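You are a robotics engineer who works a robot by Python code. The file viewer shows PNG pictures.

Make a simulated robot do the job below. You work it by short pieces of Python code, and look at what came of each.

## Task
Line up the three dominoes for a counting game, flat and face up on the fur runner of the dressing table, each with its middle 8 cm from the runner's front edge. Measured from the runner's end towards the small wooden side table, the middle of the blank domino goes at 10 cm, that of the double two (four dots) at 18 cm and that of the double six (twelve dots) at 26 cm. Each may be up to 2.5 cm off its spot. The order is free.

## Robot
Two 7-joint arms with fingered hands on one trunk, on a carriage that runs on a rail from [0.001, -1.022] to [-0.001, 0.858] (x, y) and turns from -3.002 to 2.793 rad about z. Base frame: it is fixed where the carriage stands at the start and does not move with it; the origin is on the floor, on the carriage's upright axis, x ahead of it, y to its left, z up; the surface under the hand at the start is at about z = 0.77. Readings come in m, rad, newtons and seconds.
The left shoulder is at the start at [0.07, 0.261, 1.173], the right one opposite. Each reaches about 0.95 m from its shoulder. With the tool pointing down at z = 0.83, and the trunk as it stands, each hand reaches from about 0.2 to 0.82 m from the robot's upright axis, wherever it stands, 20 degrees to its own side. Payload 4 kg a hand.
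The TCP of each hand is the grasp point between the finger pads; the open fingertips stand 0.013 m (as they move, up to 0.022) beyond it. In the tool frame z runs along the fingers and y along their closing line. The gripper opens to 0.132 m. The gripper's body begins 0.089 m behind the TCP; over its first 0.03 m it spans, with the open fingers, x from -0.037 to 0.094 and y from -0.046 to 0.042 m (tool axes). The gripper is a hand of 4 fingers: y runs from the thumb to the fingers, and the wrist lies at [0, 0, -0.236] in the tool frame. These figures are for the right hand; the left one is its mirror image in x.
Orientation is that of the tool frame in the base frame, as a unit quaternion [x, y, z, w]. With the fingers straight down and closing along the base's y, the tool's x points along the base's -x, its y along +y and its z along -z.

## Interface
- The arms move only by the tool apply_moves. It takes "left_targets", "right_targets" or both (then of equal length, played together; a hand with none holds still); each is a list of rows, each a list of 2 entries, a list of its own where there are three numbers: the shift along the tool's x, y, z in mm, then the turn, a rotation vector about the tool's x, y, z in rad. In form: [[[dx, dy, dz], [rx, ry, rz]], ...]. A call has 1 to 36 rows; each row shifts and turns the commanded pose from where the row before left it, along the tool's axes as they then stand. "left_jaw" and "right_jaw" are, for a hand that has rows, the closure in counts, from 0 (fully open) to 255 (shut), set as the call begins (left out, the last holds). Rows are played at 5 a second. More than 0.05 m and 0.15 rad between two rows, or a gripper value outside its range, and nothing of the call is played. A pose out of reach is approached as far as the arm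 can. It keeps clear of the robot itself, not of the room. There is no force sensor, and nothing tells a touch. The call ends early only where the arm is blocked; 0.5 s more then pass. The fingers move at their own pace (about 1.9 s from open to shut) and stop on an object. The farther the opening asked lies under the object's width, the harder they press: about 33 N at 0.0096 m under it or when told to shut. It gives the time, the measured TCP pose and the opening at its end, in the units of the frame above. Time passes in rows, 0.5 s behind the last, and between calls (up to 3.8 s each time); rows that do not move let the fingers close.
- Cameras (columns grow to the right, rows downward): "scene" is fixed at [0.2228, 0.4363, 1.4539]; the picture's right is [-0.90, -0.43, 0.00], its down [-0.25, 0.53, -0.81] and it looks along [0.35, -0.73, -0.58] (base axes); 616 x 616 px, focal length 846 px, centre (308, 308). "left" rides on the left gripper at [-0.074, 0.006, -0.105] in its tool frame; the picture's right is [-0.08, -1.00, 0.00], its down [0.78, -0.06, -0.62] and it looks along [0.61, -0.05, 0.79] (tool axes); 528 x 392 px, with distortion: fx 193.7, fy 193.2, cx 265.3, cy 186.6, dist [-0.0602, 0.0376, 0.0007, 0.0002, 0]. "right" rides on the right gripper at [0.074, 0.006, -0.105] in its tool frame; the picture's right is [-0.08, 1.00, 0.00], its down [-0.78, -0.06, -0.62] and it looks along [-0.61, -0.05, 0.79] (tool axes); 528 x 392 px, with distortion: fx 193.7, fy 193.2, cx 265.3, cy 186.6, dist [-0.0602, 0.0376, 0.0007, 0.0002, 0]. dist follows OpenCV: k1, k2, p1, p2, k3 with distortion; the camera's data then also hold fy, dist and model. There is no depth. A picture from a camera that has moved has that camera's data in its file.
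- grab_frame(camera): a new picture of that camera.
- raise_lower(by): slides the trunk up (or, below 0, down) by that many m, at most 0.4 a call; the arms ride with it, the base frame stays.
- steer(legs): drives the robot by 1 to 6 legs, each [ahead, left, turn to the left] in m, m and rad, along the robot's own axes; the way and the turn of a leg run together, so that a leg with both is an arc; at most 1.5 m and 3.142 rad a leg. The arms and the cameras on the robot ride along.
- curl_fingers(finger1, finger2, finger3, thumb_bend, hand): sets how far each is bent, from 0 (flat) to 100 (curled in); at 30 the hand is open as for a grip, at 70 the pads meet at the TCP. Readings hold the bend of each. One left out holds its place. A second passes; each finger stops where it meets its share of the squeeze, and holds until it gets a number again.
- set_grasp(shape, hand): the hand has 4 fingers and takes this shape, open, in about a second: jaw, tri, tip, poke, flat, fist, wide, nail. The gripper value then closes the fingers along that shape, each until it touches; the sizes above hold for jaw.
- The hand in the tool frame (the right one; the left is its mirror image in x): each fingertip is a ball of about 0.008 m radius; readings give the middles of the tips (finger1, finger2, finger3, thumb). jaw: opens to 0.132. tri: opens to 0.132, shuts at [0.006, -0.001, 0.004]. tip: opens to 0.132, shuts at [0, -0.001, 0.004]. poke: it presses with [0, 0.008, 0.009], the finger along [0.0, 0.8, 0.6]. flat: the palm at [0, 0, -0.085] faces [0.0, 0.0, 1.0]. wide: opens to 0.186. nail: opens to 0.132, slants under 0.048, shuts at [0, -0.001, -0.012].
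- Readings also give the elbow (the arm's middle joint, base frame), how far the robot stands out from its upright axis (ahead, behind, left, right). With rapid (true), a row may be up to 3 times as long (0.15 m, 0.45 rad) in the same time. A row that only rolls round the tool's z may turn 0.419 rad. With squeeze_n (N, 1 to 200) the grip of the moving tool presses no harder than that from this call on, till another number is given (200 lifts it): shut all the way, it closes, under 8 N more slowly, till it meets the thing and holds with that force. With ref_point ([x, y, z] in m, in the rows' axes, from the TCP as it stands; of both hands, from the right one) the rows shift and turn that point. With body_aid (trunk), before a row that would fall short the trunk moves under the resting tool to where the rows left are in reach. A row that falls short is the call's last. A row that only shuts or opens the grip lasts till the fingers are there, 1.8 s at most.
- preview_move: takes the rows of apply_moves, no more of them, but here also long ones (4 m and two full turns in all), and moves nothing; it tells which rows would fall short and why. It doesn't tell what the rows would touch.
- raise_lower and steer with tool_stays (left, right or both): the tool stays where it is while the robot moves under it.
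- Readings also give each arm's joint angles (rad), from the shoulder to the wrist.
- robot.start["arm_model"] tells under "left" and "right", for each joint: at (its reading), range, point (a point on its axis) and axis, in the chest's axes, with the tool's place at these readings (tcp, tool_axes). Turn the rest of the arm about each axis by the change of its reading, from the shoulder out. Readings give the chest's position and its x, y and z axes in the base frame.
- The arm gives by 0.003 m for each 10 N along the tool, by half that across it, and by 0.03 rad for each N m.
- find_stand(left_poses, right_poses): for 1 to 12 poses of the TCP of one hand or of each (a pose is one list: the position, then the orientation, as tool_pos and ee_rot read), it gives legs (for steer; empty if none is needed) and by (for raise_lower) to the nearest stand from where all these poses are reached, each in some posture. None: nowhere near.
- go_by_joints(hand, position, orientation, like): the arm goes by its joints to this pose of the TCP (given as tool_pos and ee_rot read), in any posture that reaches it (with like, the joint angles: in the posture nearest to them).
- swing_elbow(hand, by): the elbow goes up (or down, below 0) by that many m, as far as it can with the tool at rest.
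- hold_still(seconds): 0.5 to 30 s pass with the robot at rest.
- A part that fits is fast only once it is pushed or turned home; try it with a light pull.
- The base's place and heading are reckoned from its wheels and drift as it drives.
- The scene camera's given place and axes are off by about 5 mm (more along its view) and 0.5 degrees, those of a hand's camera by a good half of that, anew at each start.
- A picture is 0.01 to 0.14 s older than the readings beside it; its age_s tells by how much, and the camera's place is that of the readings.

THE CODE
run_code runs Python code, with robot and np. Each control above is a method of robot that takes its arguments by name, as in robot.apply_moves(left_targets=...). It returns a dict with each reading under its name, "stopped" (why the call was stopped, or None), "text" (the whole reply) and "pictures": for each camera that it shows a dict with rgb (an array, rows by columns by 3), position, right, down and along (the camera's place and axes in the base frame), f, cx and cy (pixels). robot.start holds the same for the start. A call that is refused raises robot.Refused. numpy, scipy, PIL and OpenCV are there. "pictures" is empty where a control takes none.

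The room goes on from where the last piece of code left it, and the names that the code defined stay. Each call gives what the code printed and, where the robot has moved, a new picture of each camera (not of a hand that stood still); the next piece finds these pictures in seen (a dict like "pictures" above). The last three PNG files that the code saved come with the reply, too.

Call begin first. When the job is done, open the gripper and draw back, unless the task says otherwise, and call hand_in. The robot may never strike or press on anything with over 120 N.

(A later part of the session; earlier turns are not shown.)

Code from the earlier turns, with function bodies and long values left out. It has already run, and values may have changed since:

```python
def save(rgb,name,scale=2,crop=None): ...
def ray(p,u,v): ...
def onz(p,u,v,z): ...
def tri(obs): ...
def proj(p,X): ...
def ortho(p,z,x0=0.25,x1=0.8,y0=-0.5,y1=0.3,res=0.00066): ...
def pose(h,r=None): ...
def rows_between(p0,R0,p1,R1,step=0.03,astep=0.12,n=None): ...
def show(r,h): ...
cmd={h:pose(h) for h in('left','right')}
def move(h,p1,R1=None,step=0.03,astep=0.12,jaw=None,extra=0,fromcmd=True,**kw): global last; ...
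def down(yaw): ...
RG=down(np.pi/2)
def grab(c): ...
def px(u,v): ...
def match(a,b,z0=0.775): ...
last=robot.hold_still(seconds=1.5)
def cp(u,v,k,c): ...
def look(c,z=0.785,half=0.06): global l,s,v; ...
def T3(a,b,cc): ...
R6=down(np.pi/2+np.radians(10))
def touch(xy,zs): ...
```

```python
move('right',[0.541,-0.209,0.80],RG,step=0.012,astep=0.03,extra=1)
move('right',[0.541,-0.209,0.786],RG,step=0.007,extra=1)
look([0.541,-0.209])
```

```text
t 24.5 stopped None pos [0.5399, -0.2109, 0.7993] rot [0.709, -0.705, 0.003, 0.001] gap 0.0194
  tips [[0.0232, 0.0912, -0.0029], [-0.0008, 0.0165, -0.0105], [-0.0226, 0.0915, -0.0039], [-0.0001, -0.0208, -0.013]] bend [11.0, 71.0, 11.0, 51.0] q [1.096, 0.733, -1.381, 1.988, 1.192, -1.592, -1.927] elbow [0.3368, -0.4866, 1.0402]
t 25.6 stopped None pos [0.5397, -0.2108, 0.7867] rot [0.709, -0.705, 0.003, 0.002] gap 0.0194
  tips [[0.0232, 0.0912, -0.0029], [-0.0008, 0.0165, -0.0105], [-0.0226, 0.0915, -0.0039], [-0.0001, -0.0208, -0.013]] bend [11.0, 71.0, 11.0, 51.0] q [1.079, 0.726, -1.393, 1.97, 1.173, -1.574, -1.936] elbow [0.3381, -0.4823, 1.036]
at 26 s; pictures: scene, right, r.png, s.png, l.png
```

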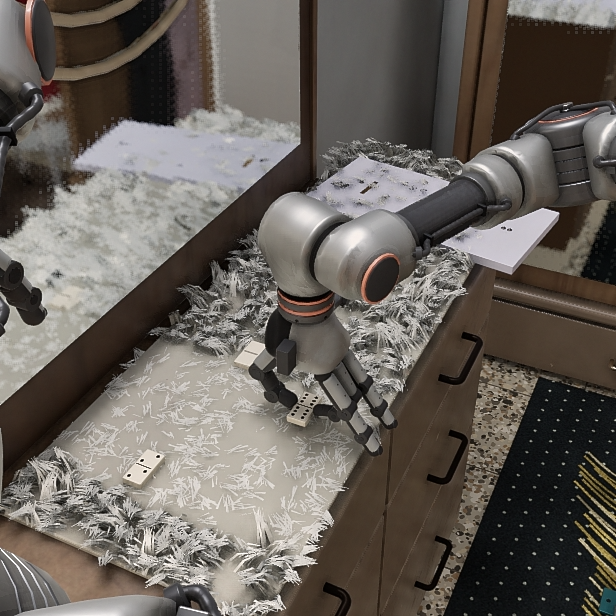

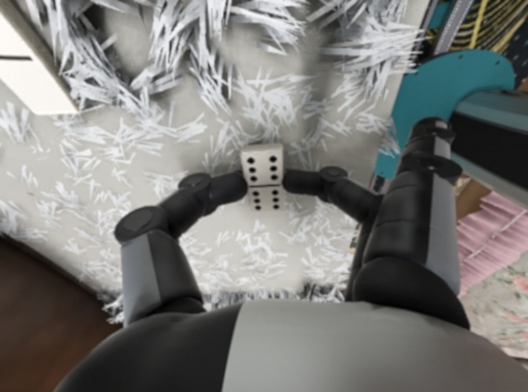

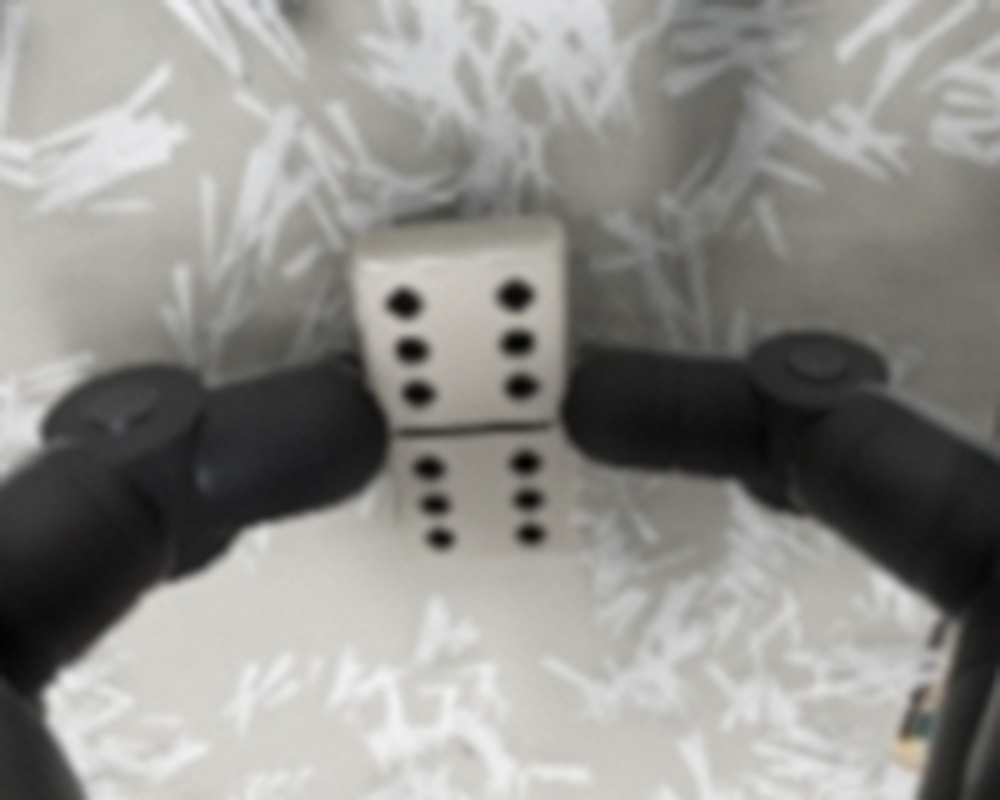

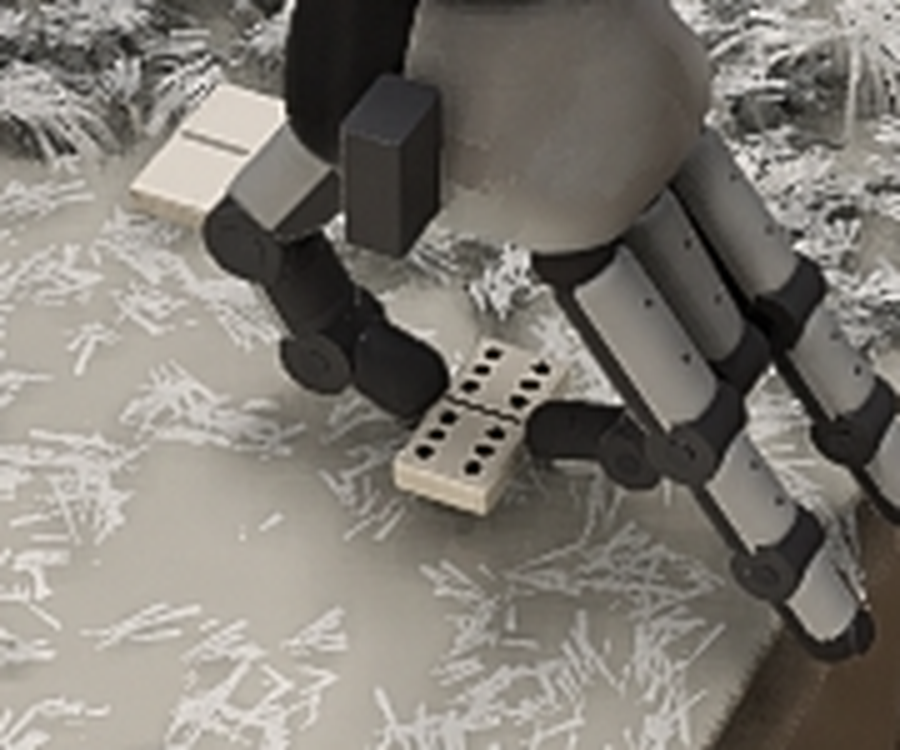

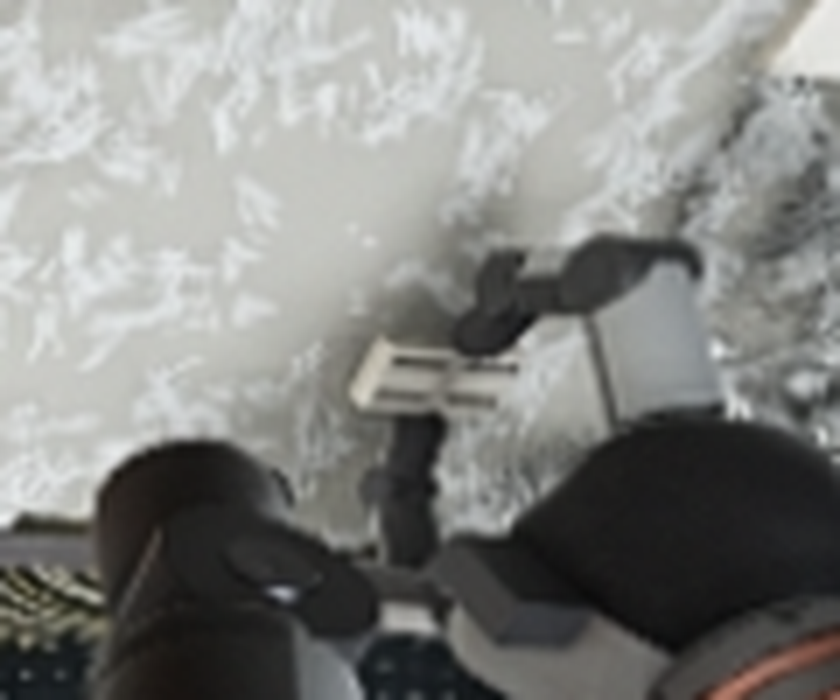

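```python
move('right',[0.541,-0.209,0.777],step=0.005,extra=1)
move('right',[0.541,-0.209,0.774],step=0.003,extra=1)
move('right',cmd['right'][0],jaw=185,extra=5)
move('right',[0.541,-0.209,0.798],step=0.008)
move('right',[0.541,-0.209,0.835],step=0.02,extra=1)
look([0.541,-0.209])
```

```text
t 26.5 stopped None pos [0.5395, -0.2114, 0.7758] rot [0.709, -0.705, 0.003, 0.002] gap 0.0194
  tips [[0.0232, 0.0912, -0.0029], [-0.0008, 0.0165, -0.0105], [-0.0226, 0.0915, -0.0039], [-0.0001, -0.0208, -0.013]] bend [11.0, 71.0, 11.0, 51.0] q [1.065, 0.723, -1.401, 1.958, 1.155, -1.559, -1.939] elbow [0.3353, -0.4838, 1.0317]
t 27.3 stopped None pos [0.5398, -0.2094, 0.7737] rot [0.709, -0.705, 0.003, 0.002] gap 0.0195
  tips [[0.0232, 0.0912, -0.0029], [-0.0008, 0.0165, -0.0105], [-0.0226, 0.0915, -0.0039], [-0.0001, -0.0208, -0.013]] bend [11.0, 71.0, 11.0, 51.0] q [1.059, 0.721, -1.403, 1.957, 1.15, -1.555, -1.939] elbow [0.3314, -0.4848, 1.0297]
t 30.0 stopped None pos [0.5396, -0.2091, 0.7739] rot [0.709, -0.705, 0.003, 0.002] gap 0.0348
  tips [[0.0236, 0.097, -0.0072], [0.0001, 0.0253, -0.0111], [-0.0223, 0.1019, -0.0121], [-0.0001, -0.0276, -0.0132]] bend [6.0, 64.0, 2.0, 46.0] q [1.059, 0.723, -1.403, 1.958, 1.148, -1.553, -1.939] elbow [0.3314, -0.4848, 1.0297]
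t 31.2 stopped None pos [0.5397, -0.2096, 0.7975] rot [0.709, -0.705, 0.003, 0.002] gap 0.0368
  tips [[0.0231, 0.1013, -0.0118], [0.0, 0.0268, -0.0099], [-0.0223, 0.1019, -0.0121], [0.0001, -0.0281, -0.0119]] bend [1.0, 63.0, 1.0, 50.0] q [1.091, 0.73, -1.381, 1.984, 1.189, -1.592, -1.929] elbow [0.3403, -0.4858, 1.0375]
t 32.2 stopped None pos [0.5408, -0.209, 0.8349] rot [0.709, -0.705, 0.003, 0.002] gap 0.0368
  tips [[0.0231, 0.1013, -0.0118], [0.0, 0.0268, -0.0099], [-0.0223, 0.1019, -0.0121], [0.0003, -0.0274, -0.0124]] bend [1.0, 63.0, 1.0, 50.0] q [1.141, 0.737, -1.344, 2.021, 1.253, -1.649, -1.909] elbow [0.3437, -0.4867, 1.0539]
at 32 s; pictures: scene, right, r.png, s.png, l.png
```

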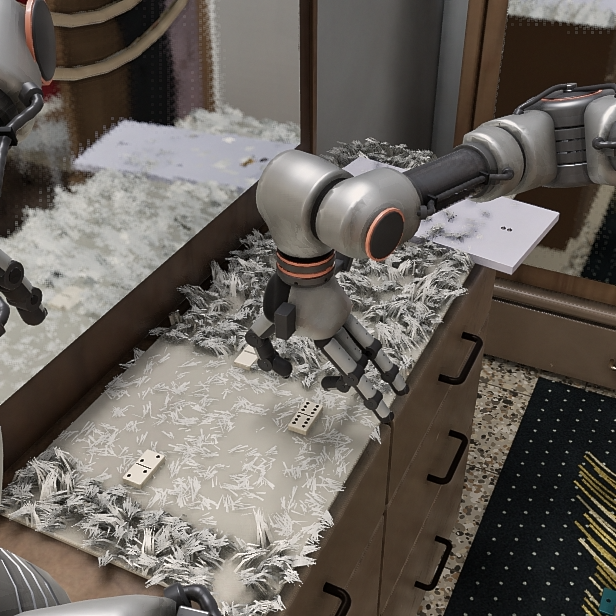

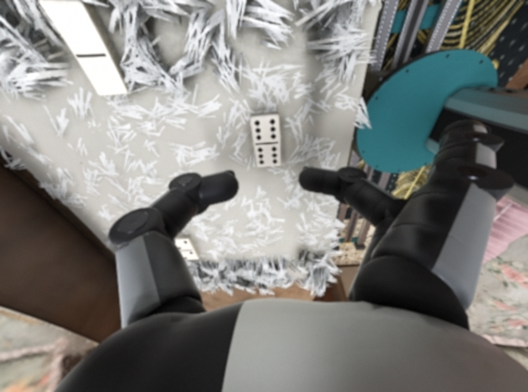

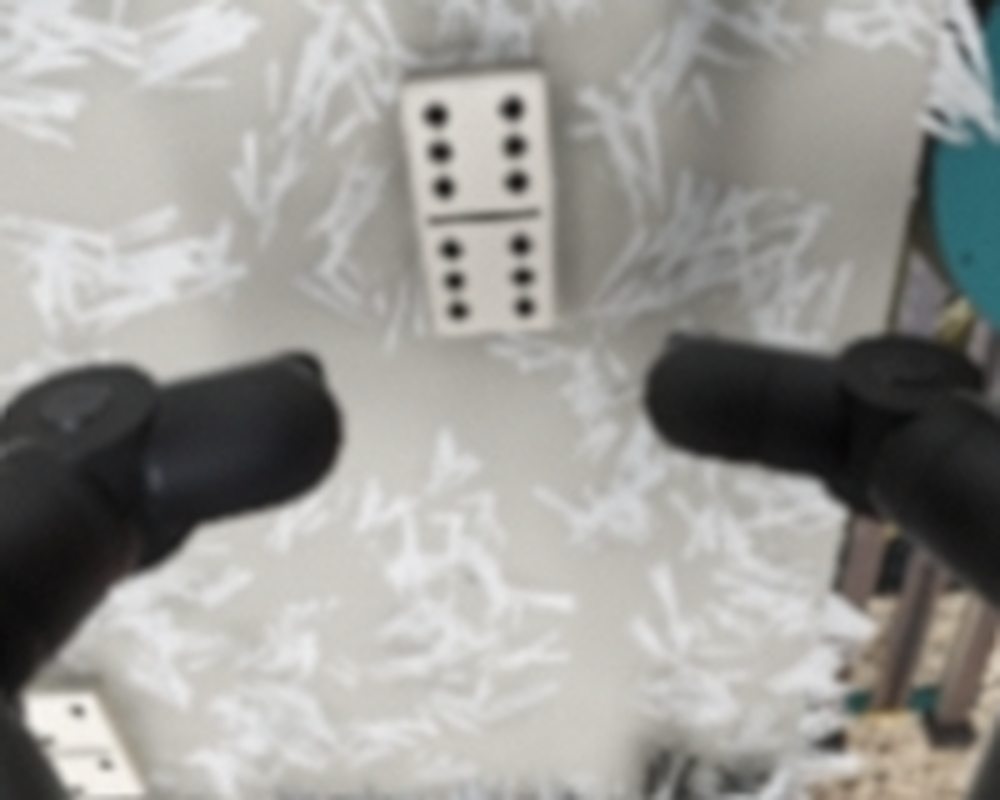

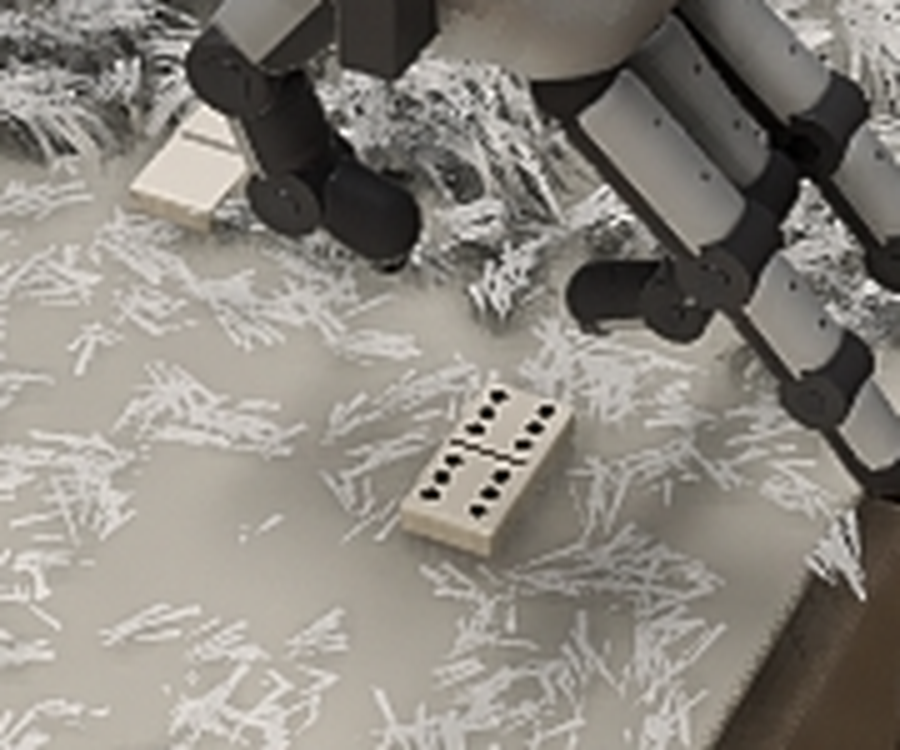

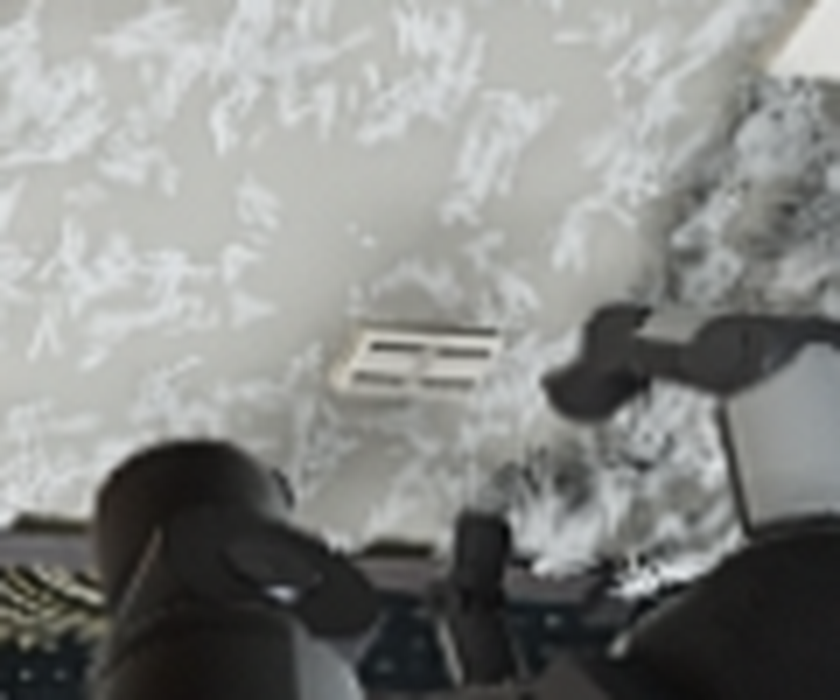

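```python
move('left',[0.655,0.17,1.055],step=0.02)
move('right',[0.664,-0.059,0.83],RG,step=0.025)
move('right',[0.664,-0.059,0.797],RG,step=0.011,extra=3)
look([0.66,-0.064])
```

```text
t 33.2 stopped None pos [0.6542, 0.1717, 1.0561] rot [0.0, 1.0, 0.0, 0.0] gap 0.132
  tips [[-0.023, 0.0737, 0.0049], [0.0007, 0.0743, 0.0051], [0.023, 0.0738, 0.005], [-0.0005, -0.0759, 0.0044]] bend [30.0, 30.0, 30.0, 30.0] q [1.574, 0.456, -1.251, 1.518, 1.557, -1.89, 2.632] elbow [0.4168, 0.396, 1.1888]
t 35.2 stopped None pos [0.6639, -0.0603, 0.8302] rot [0.709, -0.705, 0.002, 0.004] gap 0.0368
  tips [[0.0231, 0.1013, -0.0118], [0.0, 0.0268, -0.0099], [-0.0223, 0.1019, -0.0121], [0.0003, -0.0274, -0.0124]] bend [1.0, 63.0, 1.0, 50.0] q [1.251, 0.201, -1.389, 1.314, 1.237, -1.607, -2.066] elbow [0.4231, -0.3067, 1.0683]
t 36.4 stopped None pos [0.6631, -0.0607, 0.7979] rot [0.709, -0.705, 0.003, 0.001] gap 0.0368
  tips [[0.0231, 0.1013, -0.0118], [0.0, 0.0268, -0.0099], [-0.0223, 0.1019, -0.0121], [0.0003, -0.0274, -0.0124]] bend [1.0, 63.0, 1.0, 50.0] q [1.21, 0.188, -1.412, 1.276, 1.203, -1.553, -2.086] elbow [0.4171, -0.2998, 1.0553]
at 36 s; pictures: scene, right, left, r.png, s.png, l.png
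```

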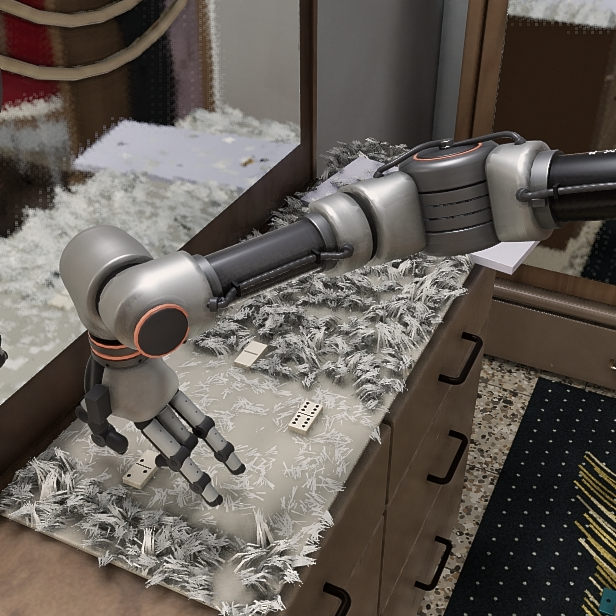

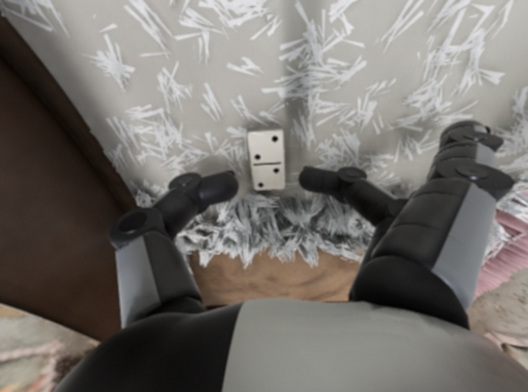

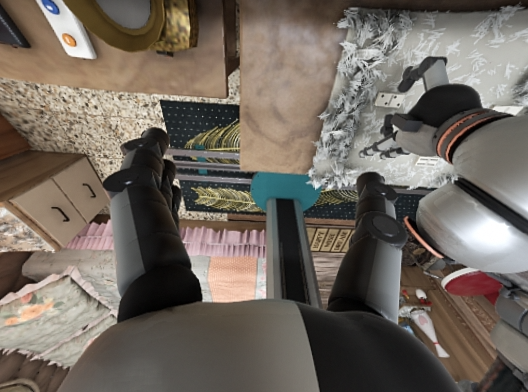

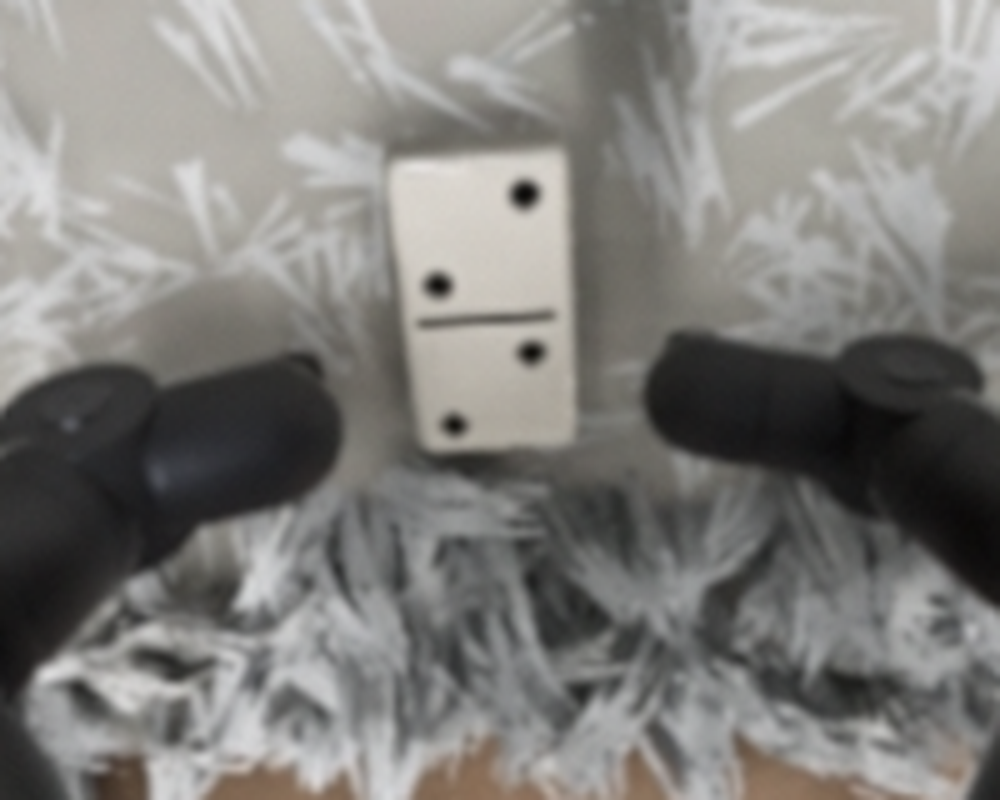

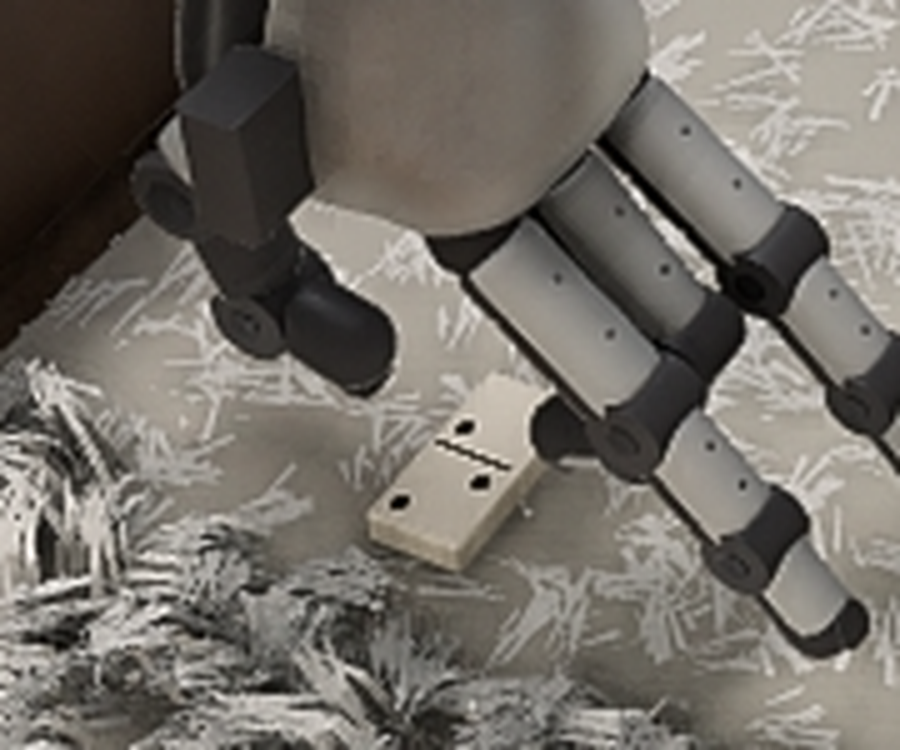

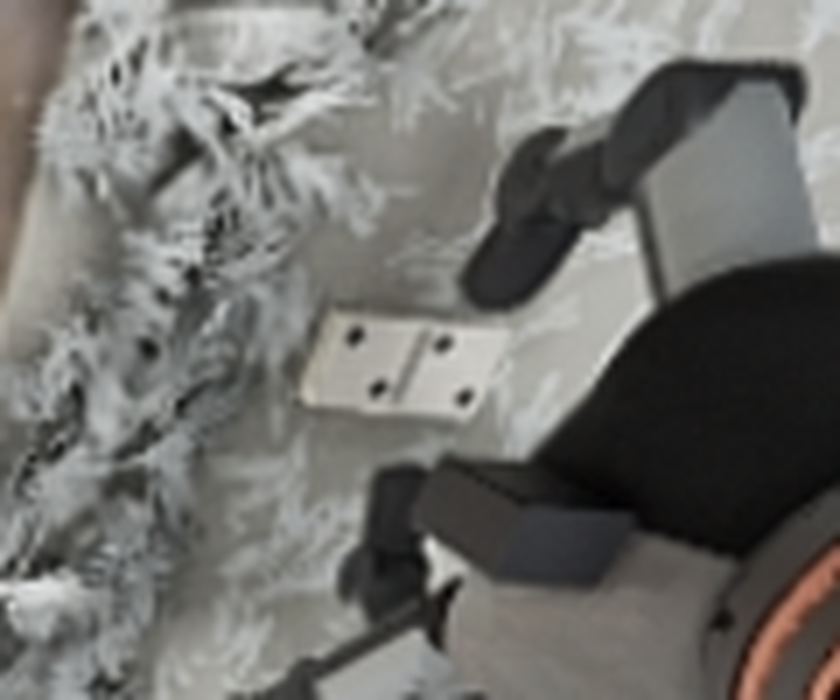

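```python
move('right',[0.664,-0.0595,0.78],step=0.006,extra=1)
touch([0.664,-0.0595],[0.776,0.7745,0.773])
look([0.66,-0.064])
```

```text
t 37.4 stopped None pos [0.6624, -0.0617, 0.7798] rot [0.709, -0.705, 0.003, 0.001] gap 0.0368
  tips [[0.0231, 0.1013, -0.0118], [0.0, 0.0268, -0.0099], [-0.0223, 0.1019, -0.0121], [0.0003, -0.0274, -0.0124]] bend [1.0, 63.0, 1.0, 50.0] q [1.189, 0.183, -1.422, 1.25, 1.187, -1.527, -2.098] elbow [0.4175, -0.2995, 1.0431]
t 38.1 stopped None pos [0.6631, -0.0612, 0.7758] rot [0.709, -0.705, 0.002, 0.002] gap 0.0368
  tips [[0.0231, 0.1013, -0.0118], [0.0008, 0.0261, -0.0099], [-0.0223, 0.1019, -0.0121], [0.0003, -0.0274, -0.0124]] bend [1.0, 63.0, 1.0, 50.0] q [1.183, 0.178, -1.426, 1.237, 1.183, -1.52, -2.103] elbow [0.4141, -0.2964, 1.0423]
   z 0.776 lag -0.0002 dtips 0.0008
t 38.7 stopped None pos [0.6625, -0.0608, 0.7745] rot [0.709, -0.705, 0.003, 0.001] gap 0.0365
  tips [[0.0231, 0.1013, -0.0118], [0.0001, 0.0266, -0.0109], [-0.0223, 0.1019, -0.0121], [0.0003, -0.0274, -0.0124]] bend [1.0, 63.0, 1.0, 50.0] q [1.183, 0.176, -1.426, 1.239, 1.182, -1.518, -2.101] elbow [0.4141, -0.2964, 1.0423]
   z 0.7745 lag 0.0 dtips 0.001
at 39 s; pictures: scene, right, r.png, s.png, l.png
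```

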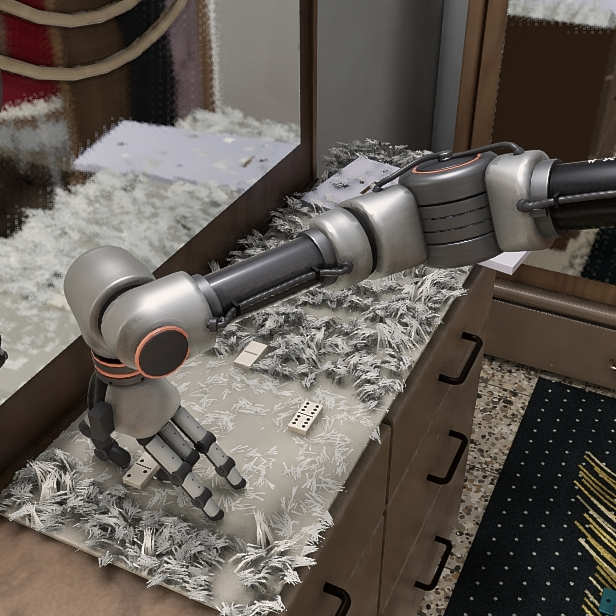

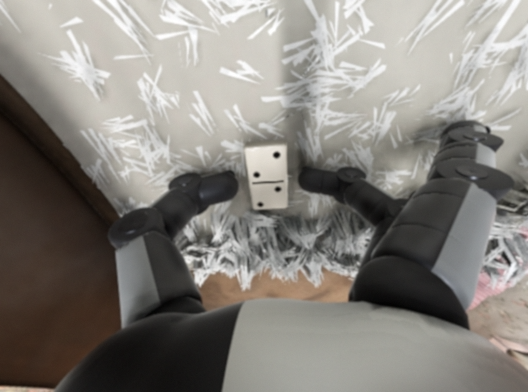

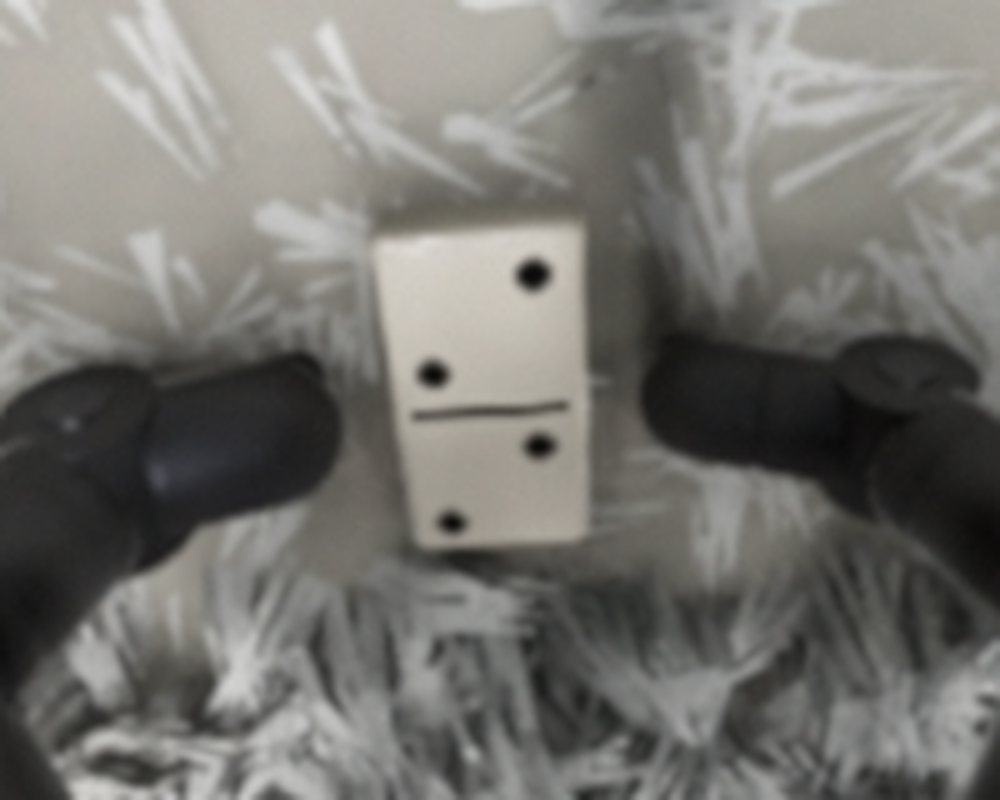

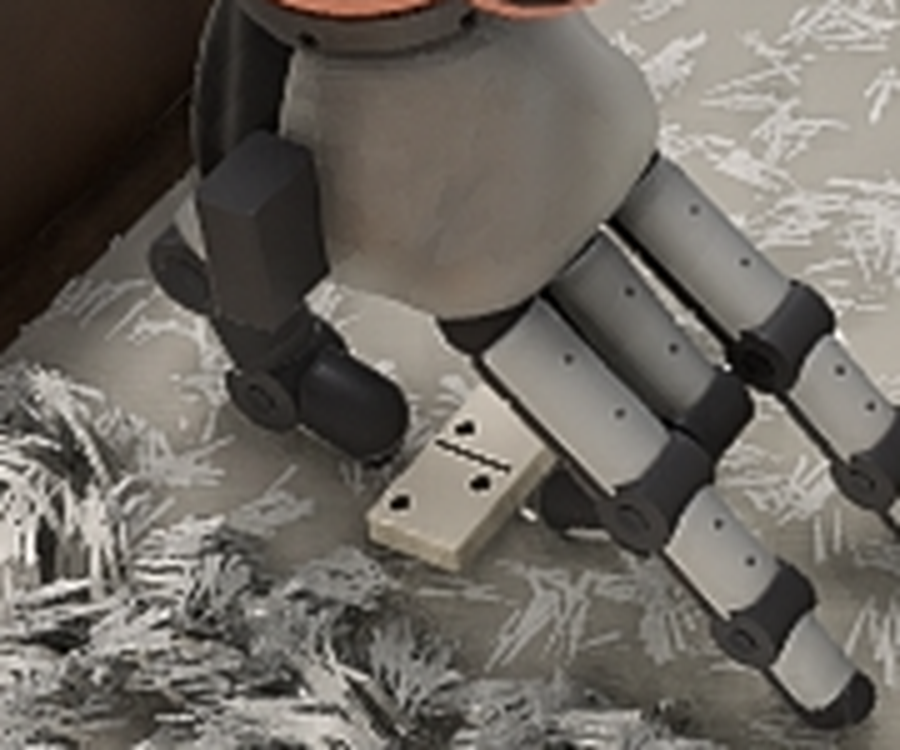

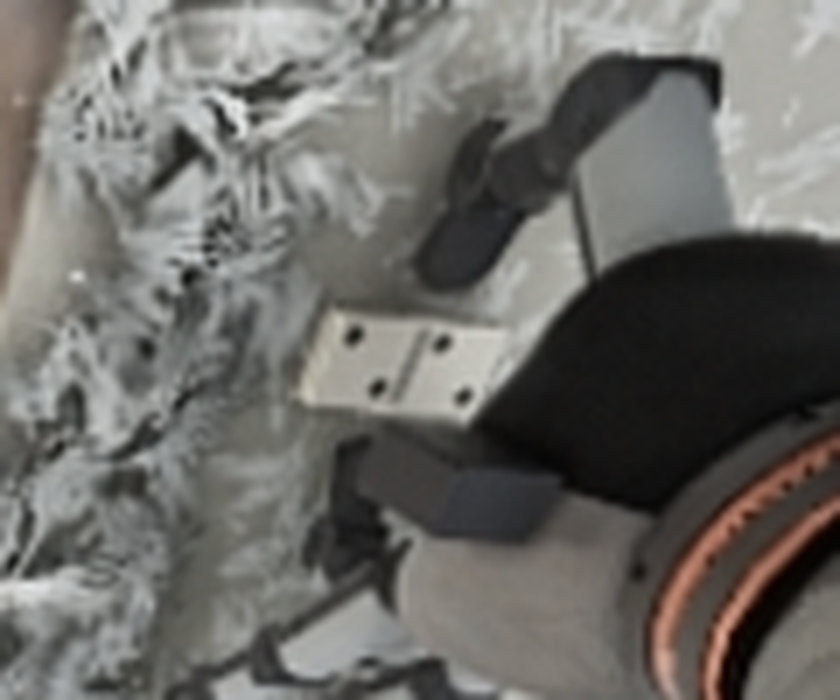

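```python
move('right',[0.664,-0.0595,0.773],extra=1)
move('right',cmd['right'][0],jaw=255,squeeze_n=5,extra=6)
move('right',cmd['right'][0]+[0,0,0.032],step=0.008,extra=1)
look([0.66,-0.064])
```

```text
t 39.4 stopped None pos [0.6631, -0.0605, 0.7741] rot [0.709, -0.705, 0.003, 0.001] gap 0.0367
  tips [[0.0231, 0.1013, -0.0118], [0.0001, 0.0266, -0.0109], [-0.0223, 0.1019, -0.0121], [-0.0002, -0.0277, -0.0138]] bend [1.0, 64.0, 1.0, 46.0] q [1.182, 0.175, -1.426, 1.232, 1.182, -1.517, -2.105] elbow [0.4158, -0.2945, 1.0427]
t 41.4 stopped None pos [0.6623, -0.0608, 0.7746] rot [0.709, -0.705, 0.0, 0.005] gap 0.0196
  tips [[0.0238, 0.0992, -0.0092], [-0.0003, 0.016, -0.0106], [-0.0234, 0.099, -0.0092], [0.0002, -0.0212, -0.0131]] bend [5.0, 71.0, 5.0, 52.0] q [1.183, 0.171, -1.424, 1.225, 1.19, -1.522, -2.112] elbow [0.4168, -0.2939, 1.043]
t 42.9 stopped None pos [0.6633, -0.0598, 0.8047] rot [0.708, -0.706, 0.004, 0.001] gap 0.0189
  tips [[0.0235, 0.0824, 0.0007], [-0.0003, 0.016, -0.0106], [-0.0231, 0.0874, -0.0014], [0.0002, -0.0212, -0.0131]] bend [22.0, 71.0, 17.0, 52.0] q [1.215, 0.192, -1.4, 1.283, 1.204, -1.569, -2.084] elbow [0.4201, -0.302, 1.0503]
at 43 s; pictures: scene, right, r.png, s.png, l.png
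```

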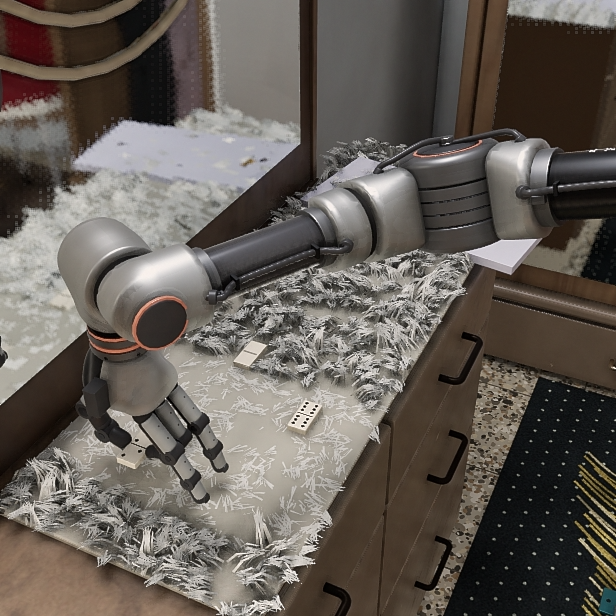

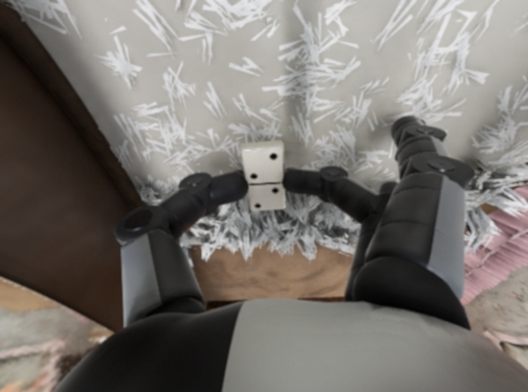

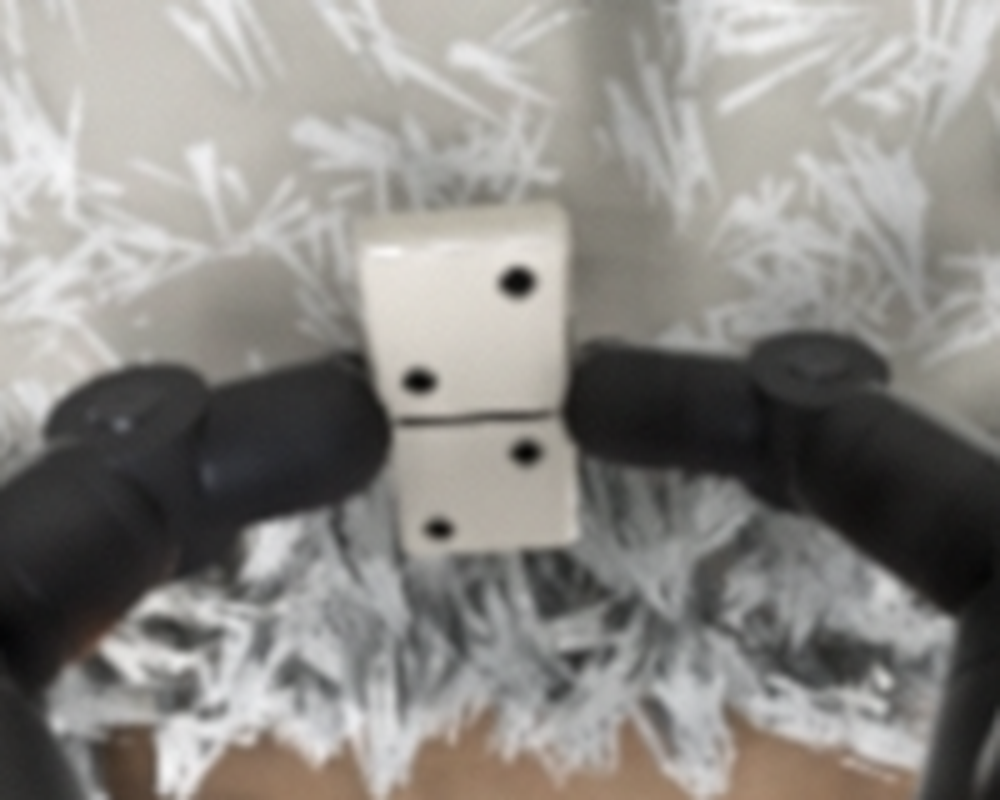

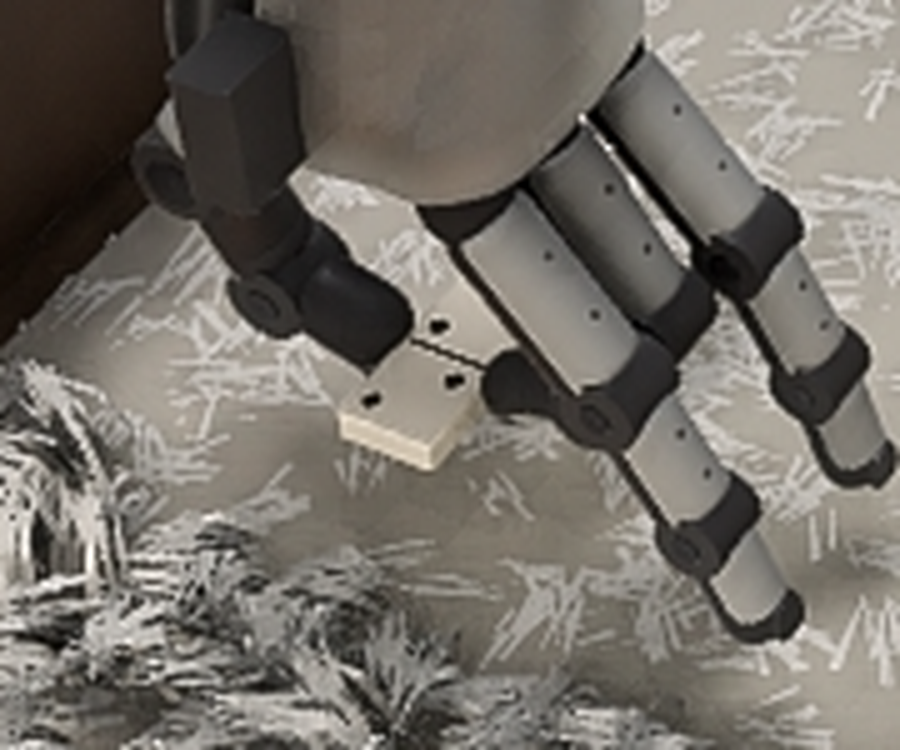

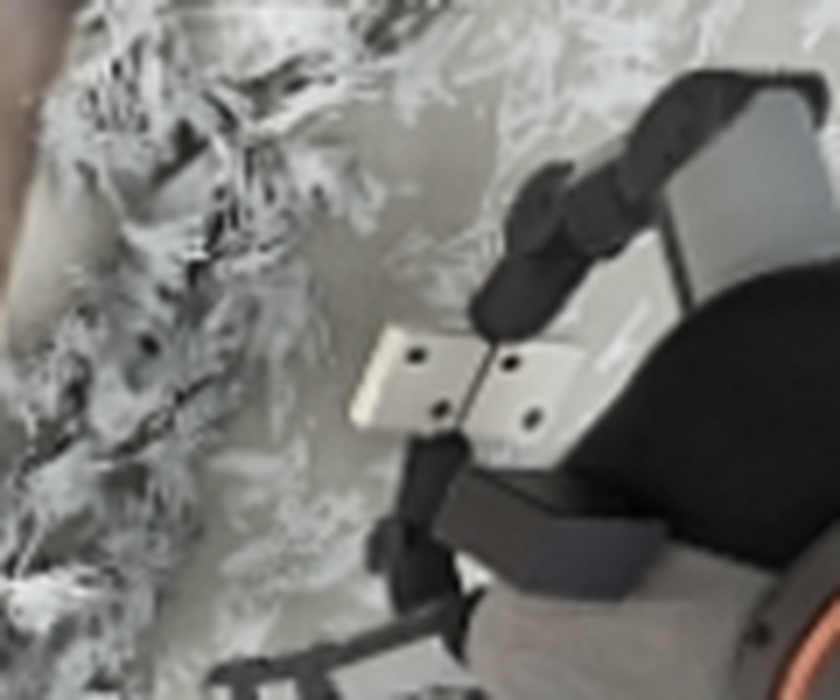

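```python
move('right',[0.541,-0.128,0.802],RG,step=0.012,extra=1)
move('right',[0.541,-0.128,0.791],RG,step=0.006,extra=1)
p,Rm=pose('right')
for t in last['right_fingertips']: print(p+Rm.apply(t))
look([0.541,-0.128])
```

```text
t 45.7 stopped None pos [0.5405, -0.1282, 0.8011] rot [0.708, -0.706, 0.004, 0.001] gap 0.0189
  tips [[0.0227, 0.0828, 0.0021], [-0.0003, 0.016, -0.0106], [-0.0233, 0.0825, 0.0013], [0.0002, -0.0212, -0.0131]] bend [22.0, 71.0, 21.0, 52.0] q [1.103, 0.543, -1.407, 1.922, 1.162, -1.632, -1.812] elbow [0.3716, -0.4256, 1.0323]
t 46.4 stopped None pos [0.5413, -0.1282, 0.7896] rot [0.708, -0.706, 0.003, 0.002] gap 0.0189
  tips [[0.0227, 0.0828, 0.0021], [-0.0003, 0.016, -0.0106], [-0.0233, 0.0825, 0.0013], [0.0002, -0.0212, -0.0131]] bend [22.0, 71.0, 21.0, 52.0] q [1.089, 0.536, -1.417, 1.902, 1.148, -1.614, -1.822] elbow [0.369, -0.4238, 1.0265]
[ 0.4586 -0.1511  0.7875]
[ 0.5253 -0.1279  0.8002]
[ 0.4587 -0.1051  0.788 ]
[ 0.5625 -0.1282  0.8027]
at 46 s; pictures: scene, right, r.png, s.png, l.png
```

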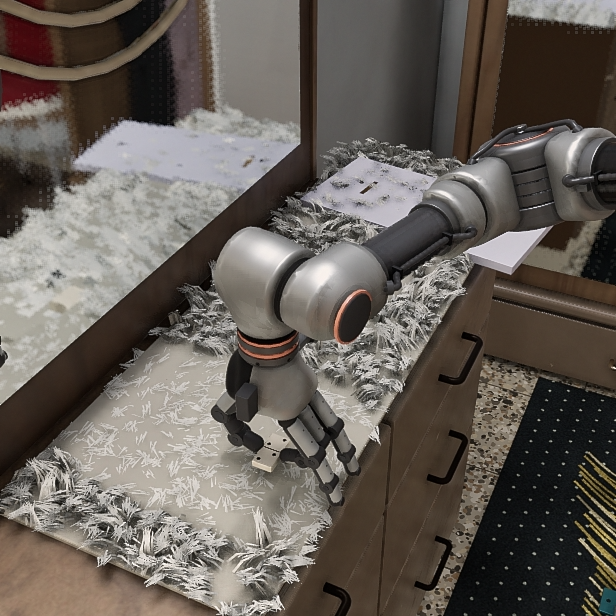

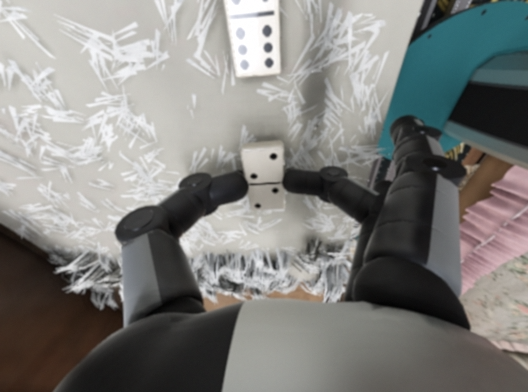

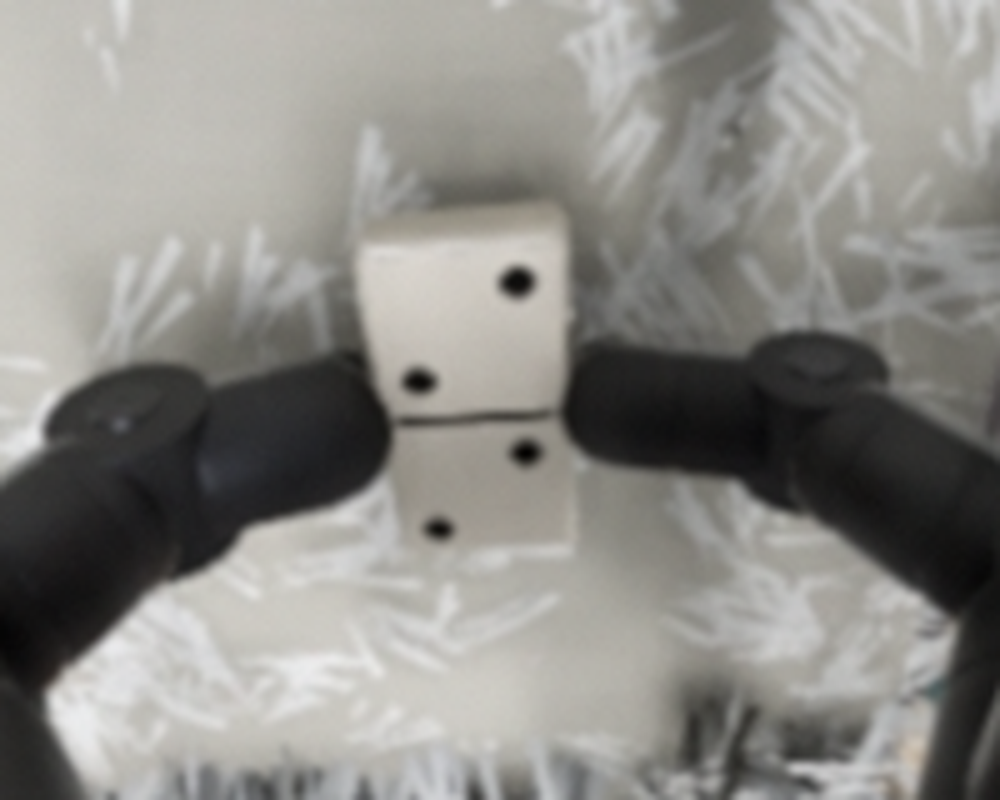

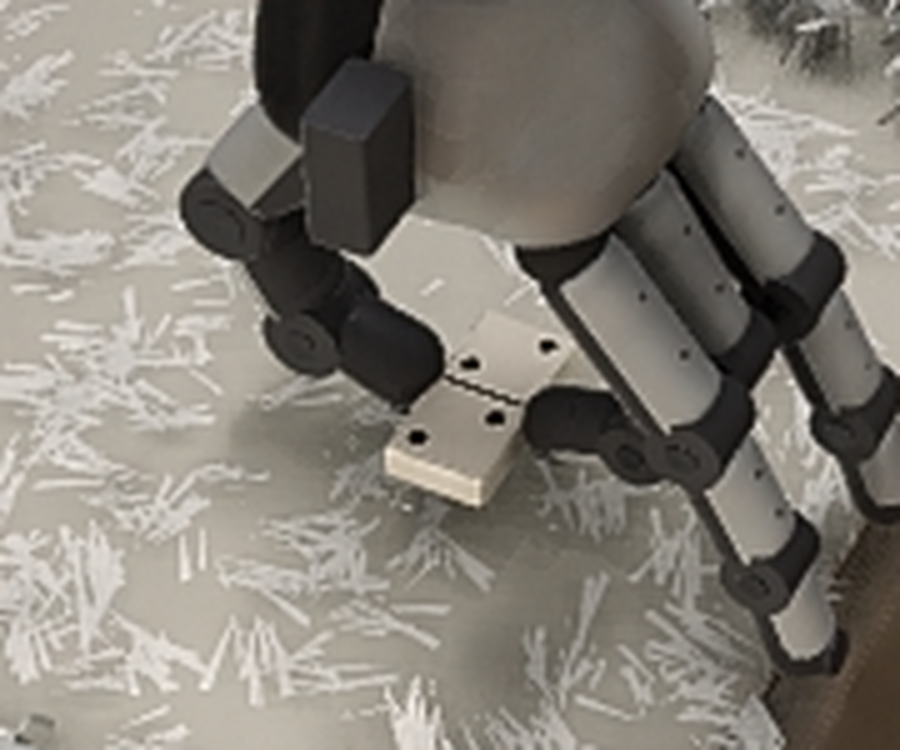

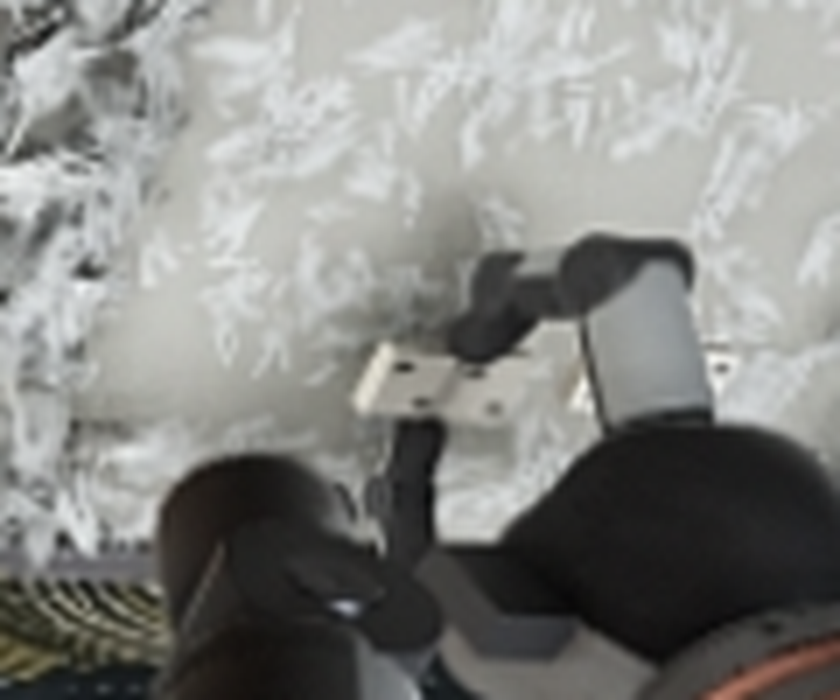

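```python
last=robot.curl_fingers(finger1=2,finger3=2,hand='right');show(last,'right')
look([0.541,-0.128])
```

```text
t 47.3 stopped None pos [0.5414, -0.1282, 0.7899] rot [0.708, -0.706, 0.004, 0.001] gap 0.0987
  tips [[0.0228, 0.0907, -0.0021], [-0.0003, 0.016, -0.0106], [-0.0226, 0.0899, -0.0034], [0.0002, -0.0212, -0.0131]] bend [15.0, 71.0, 14.0, 52.0] q [1.089, 0.536, -1.417, 1.902, 1.147, -1.614, -1.82] elbow [0.369, -0.4238, 1.0265]
at 47 s; pictures: scene, right, r.png, s.png, l.png
```

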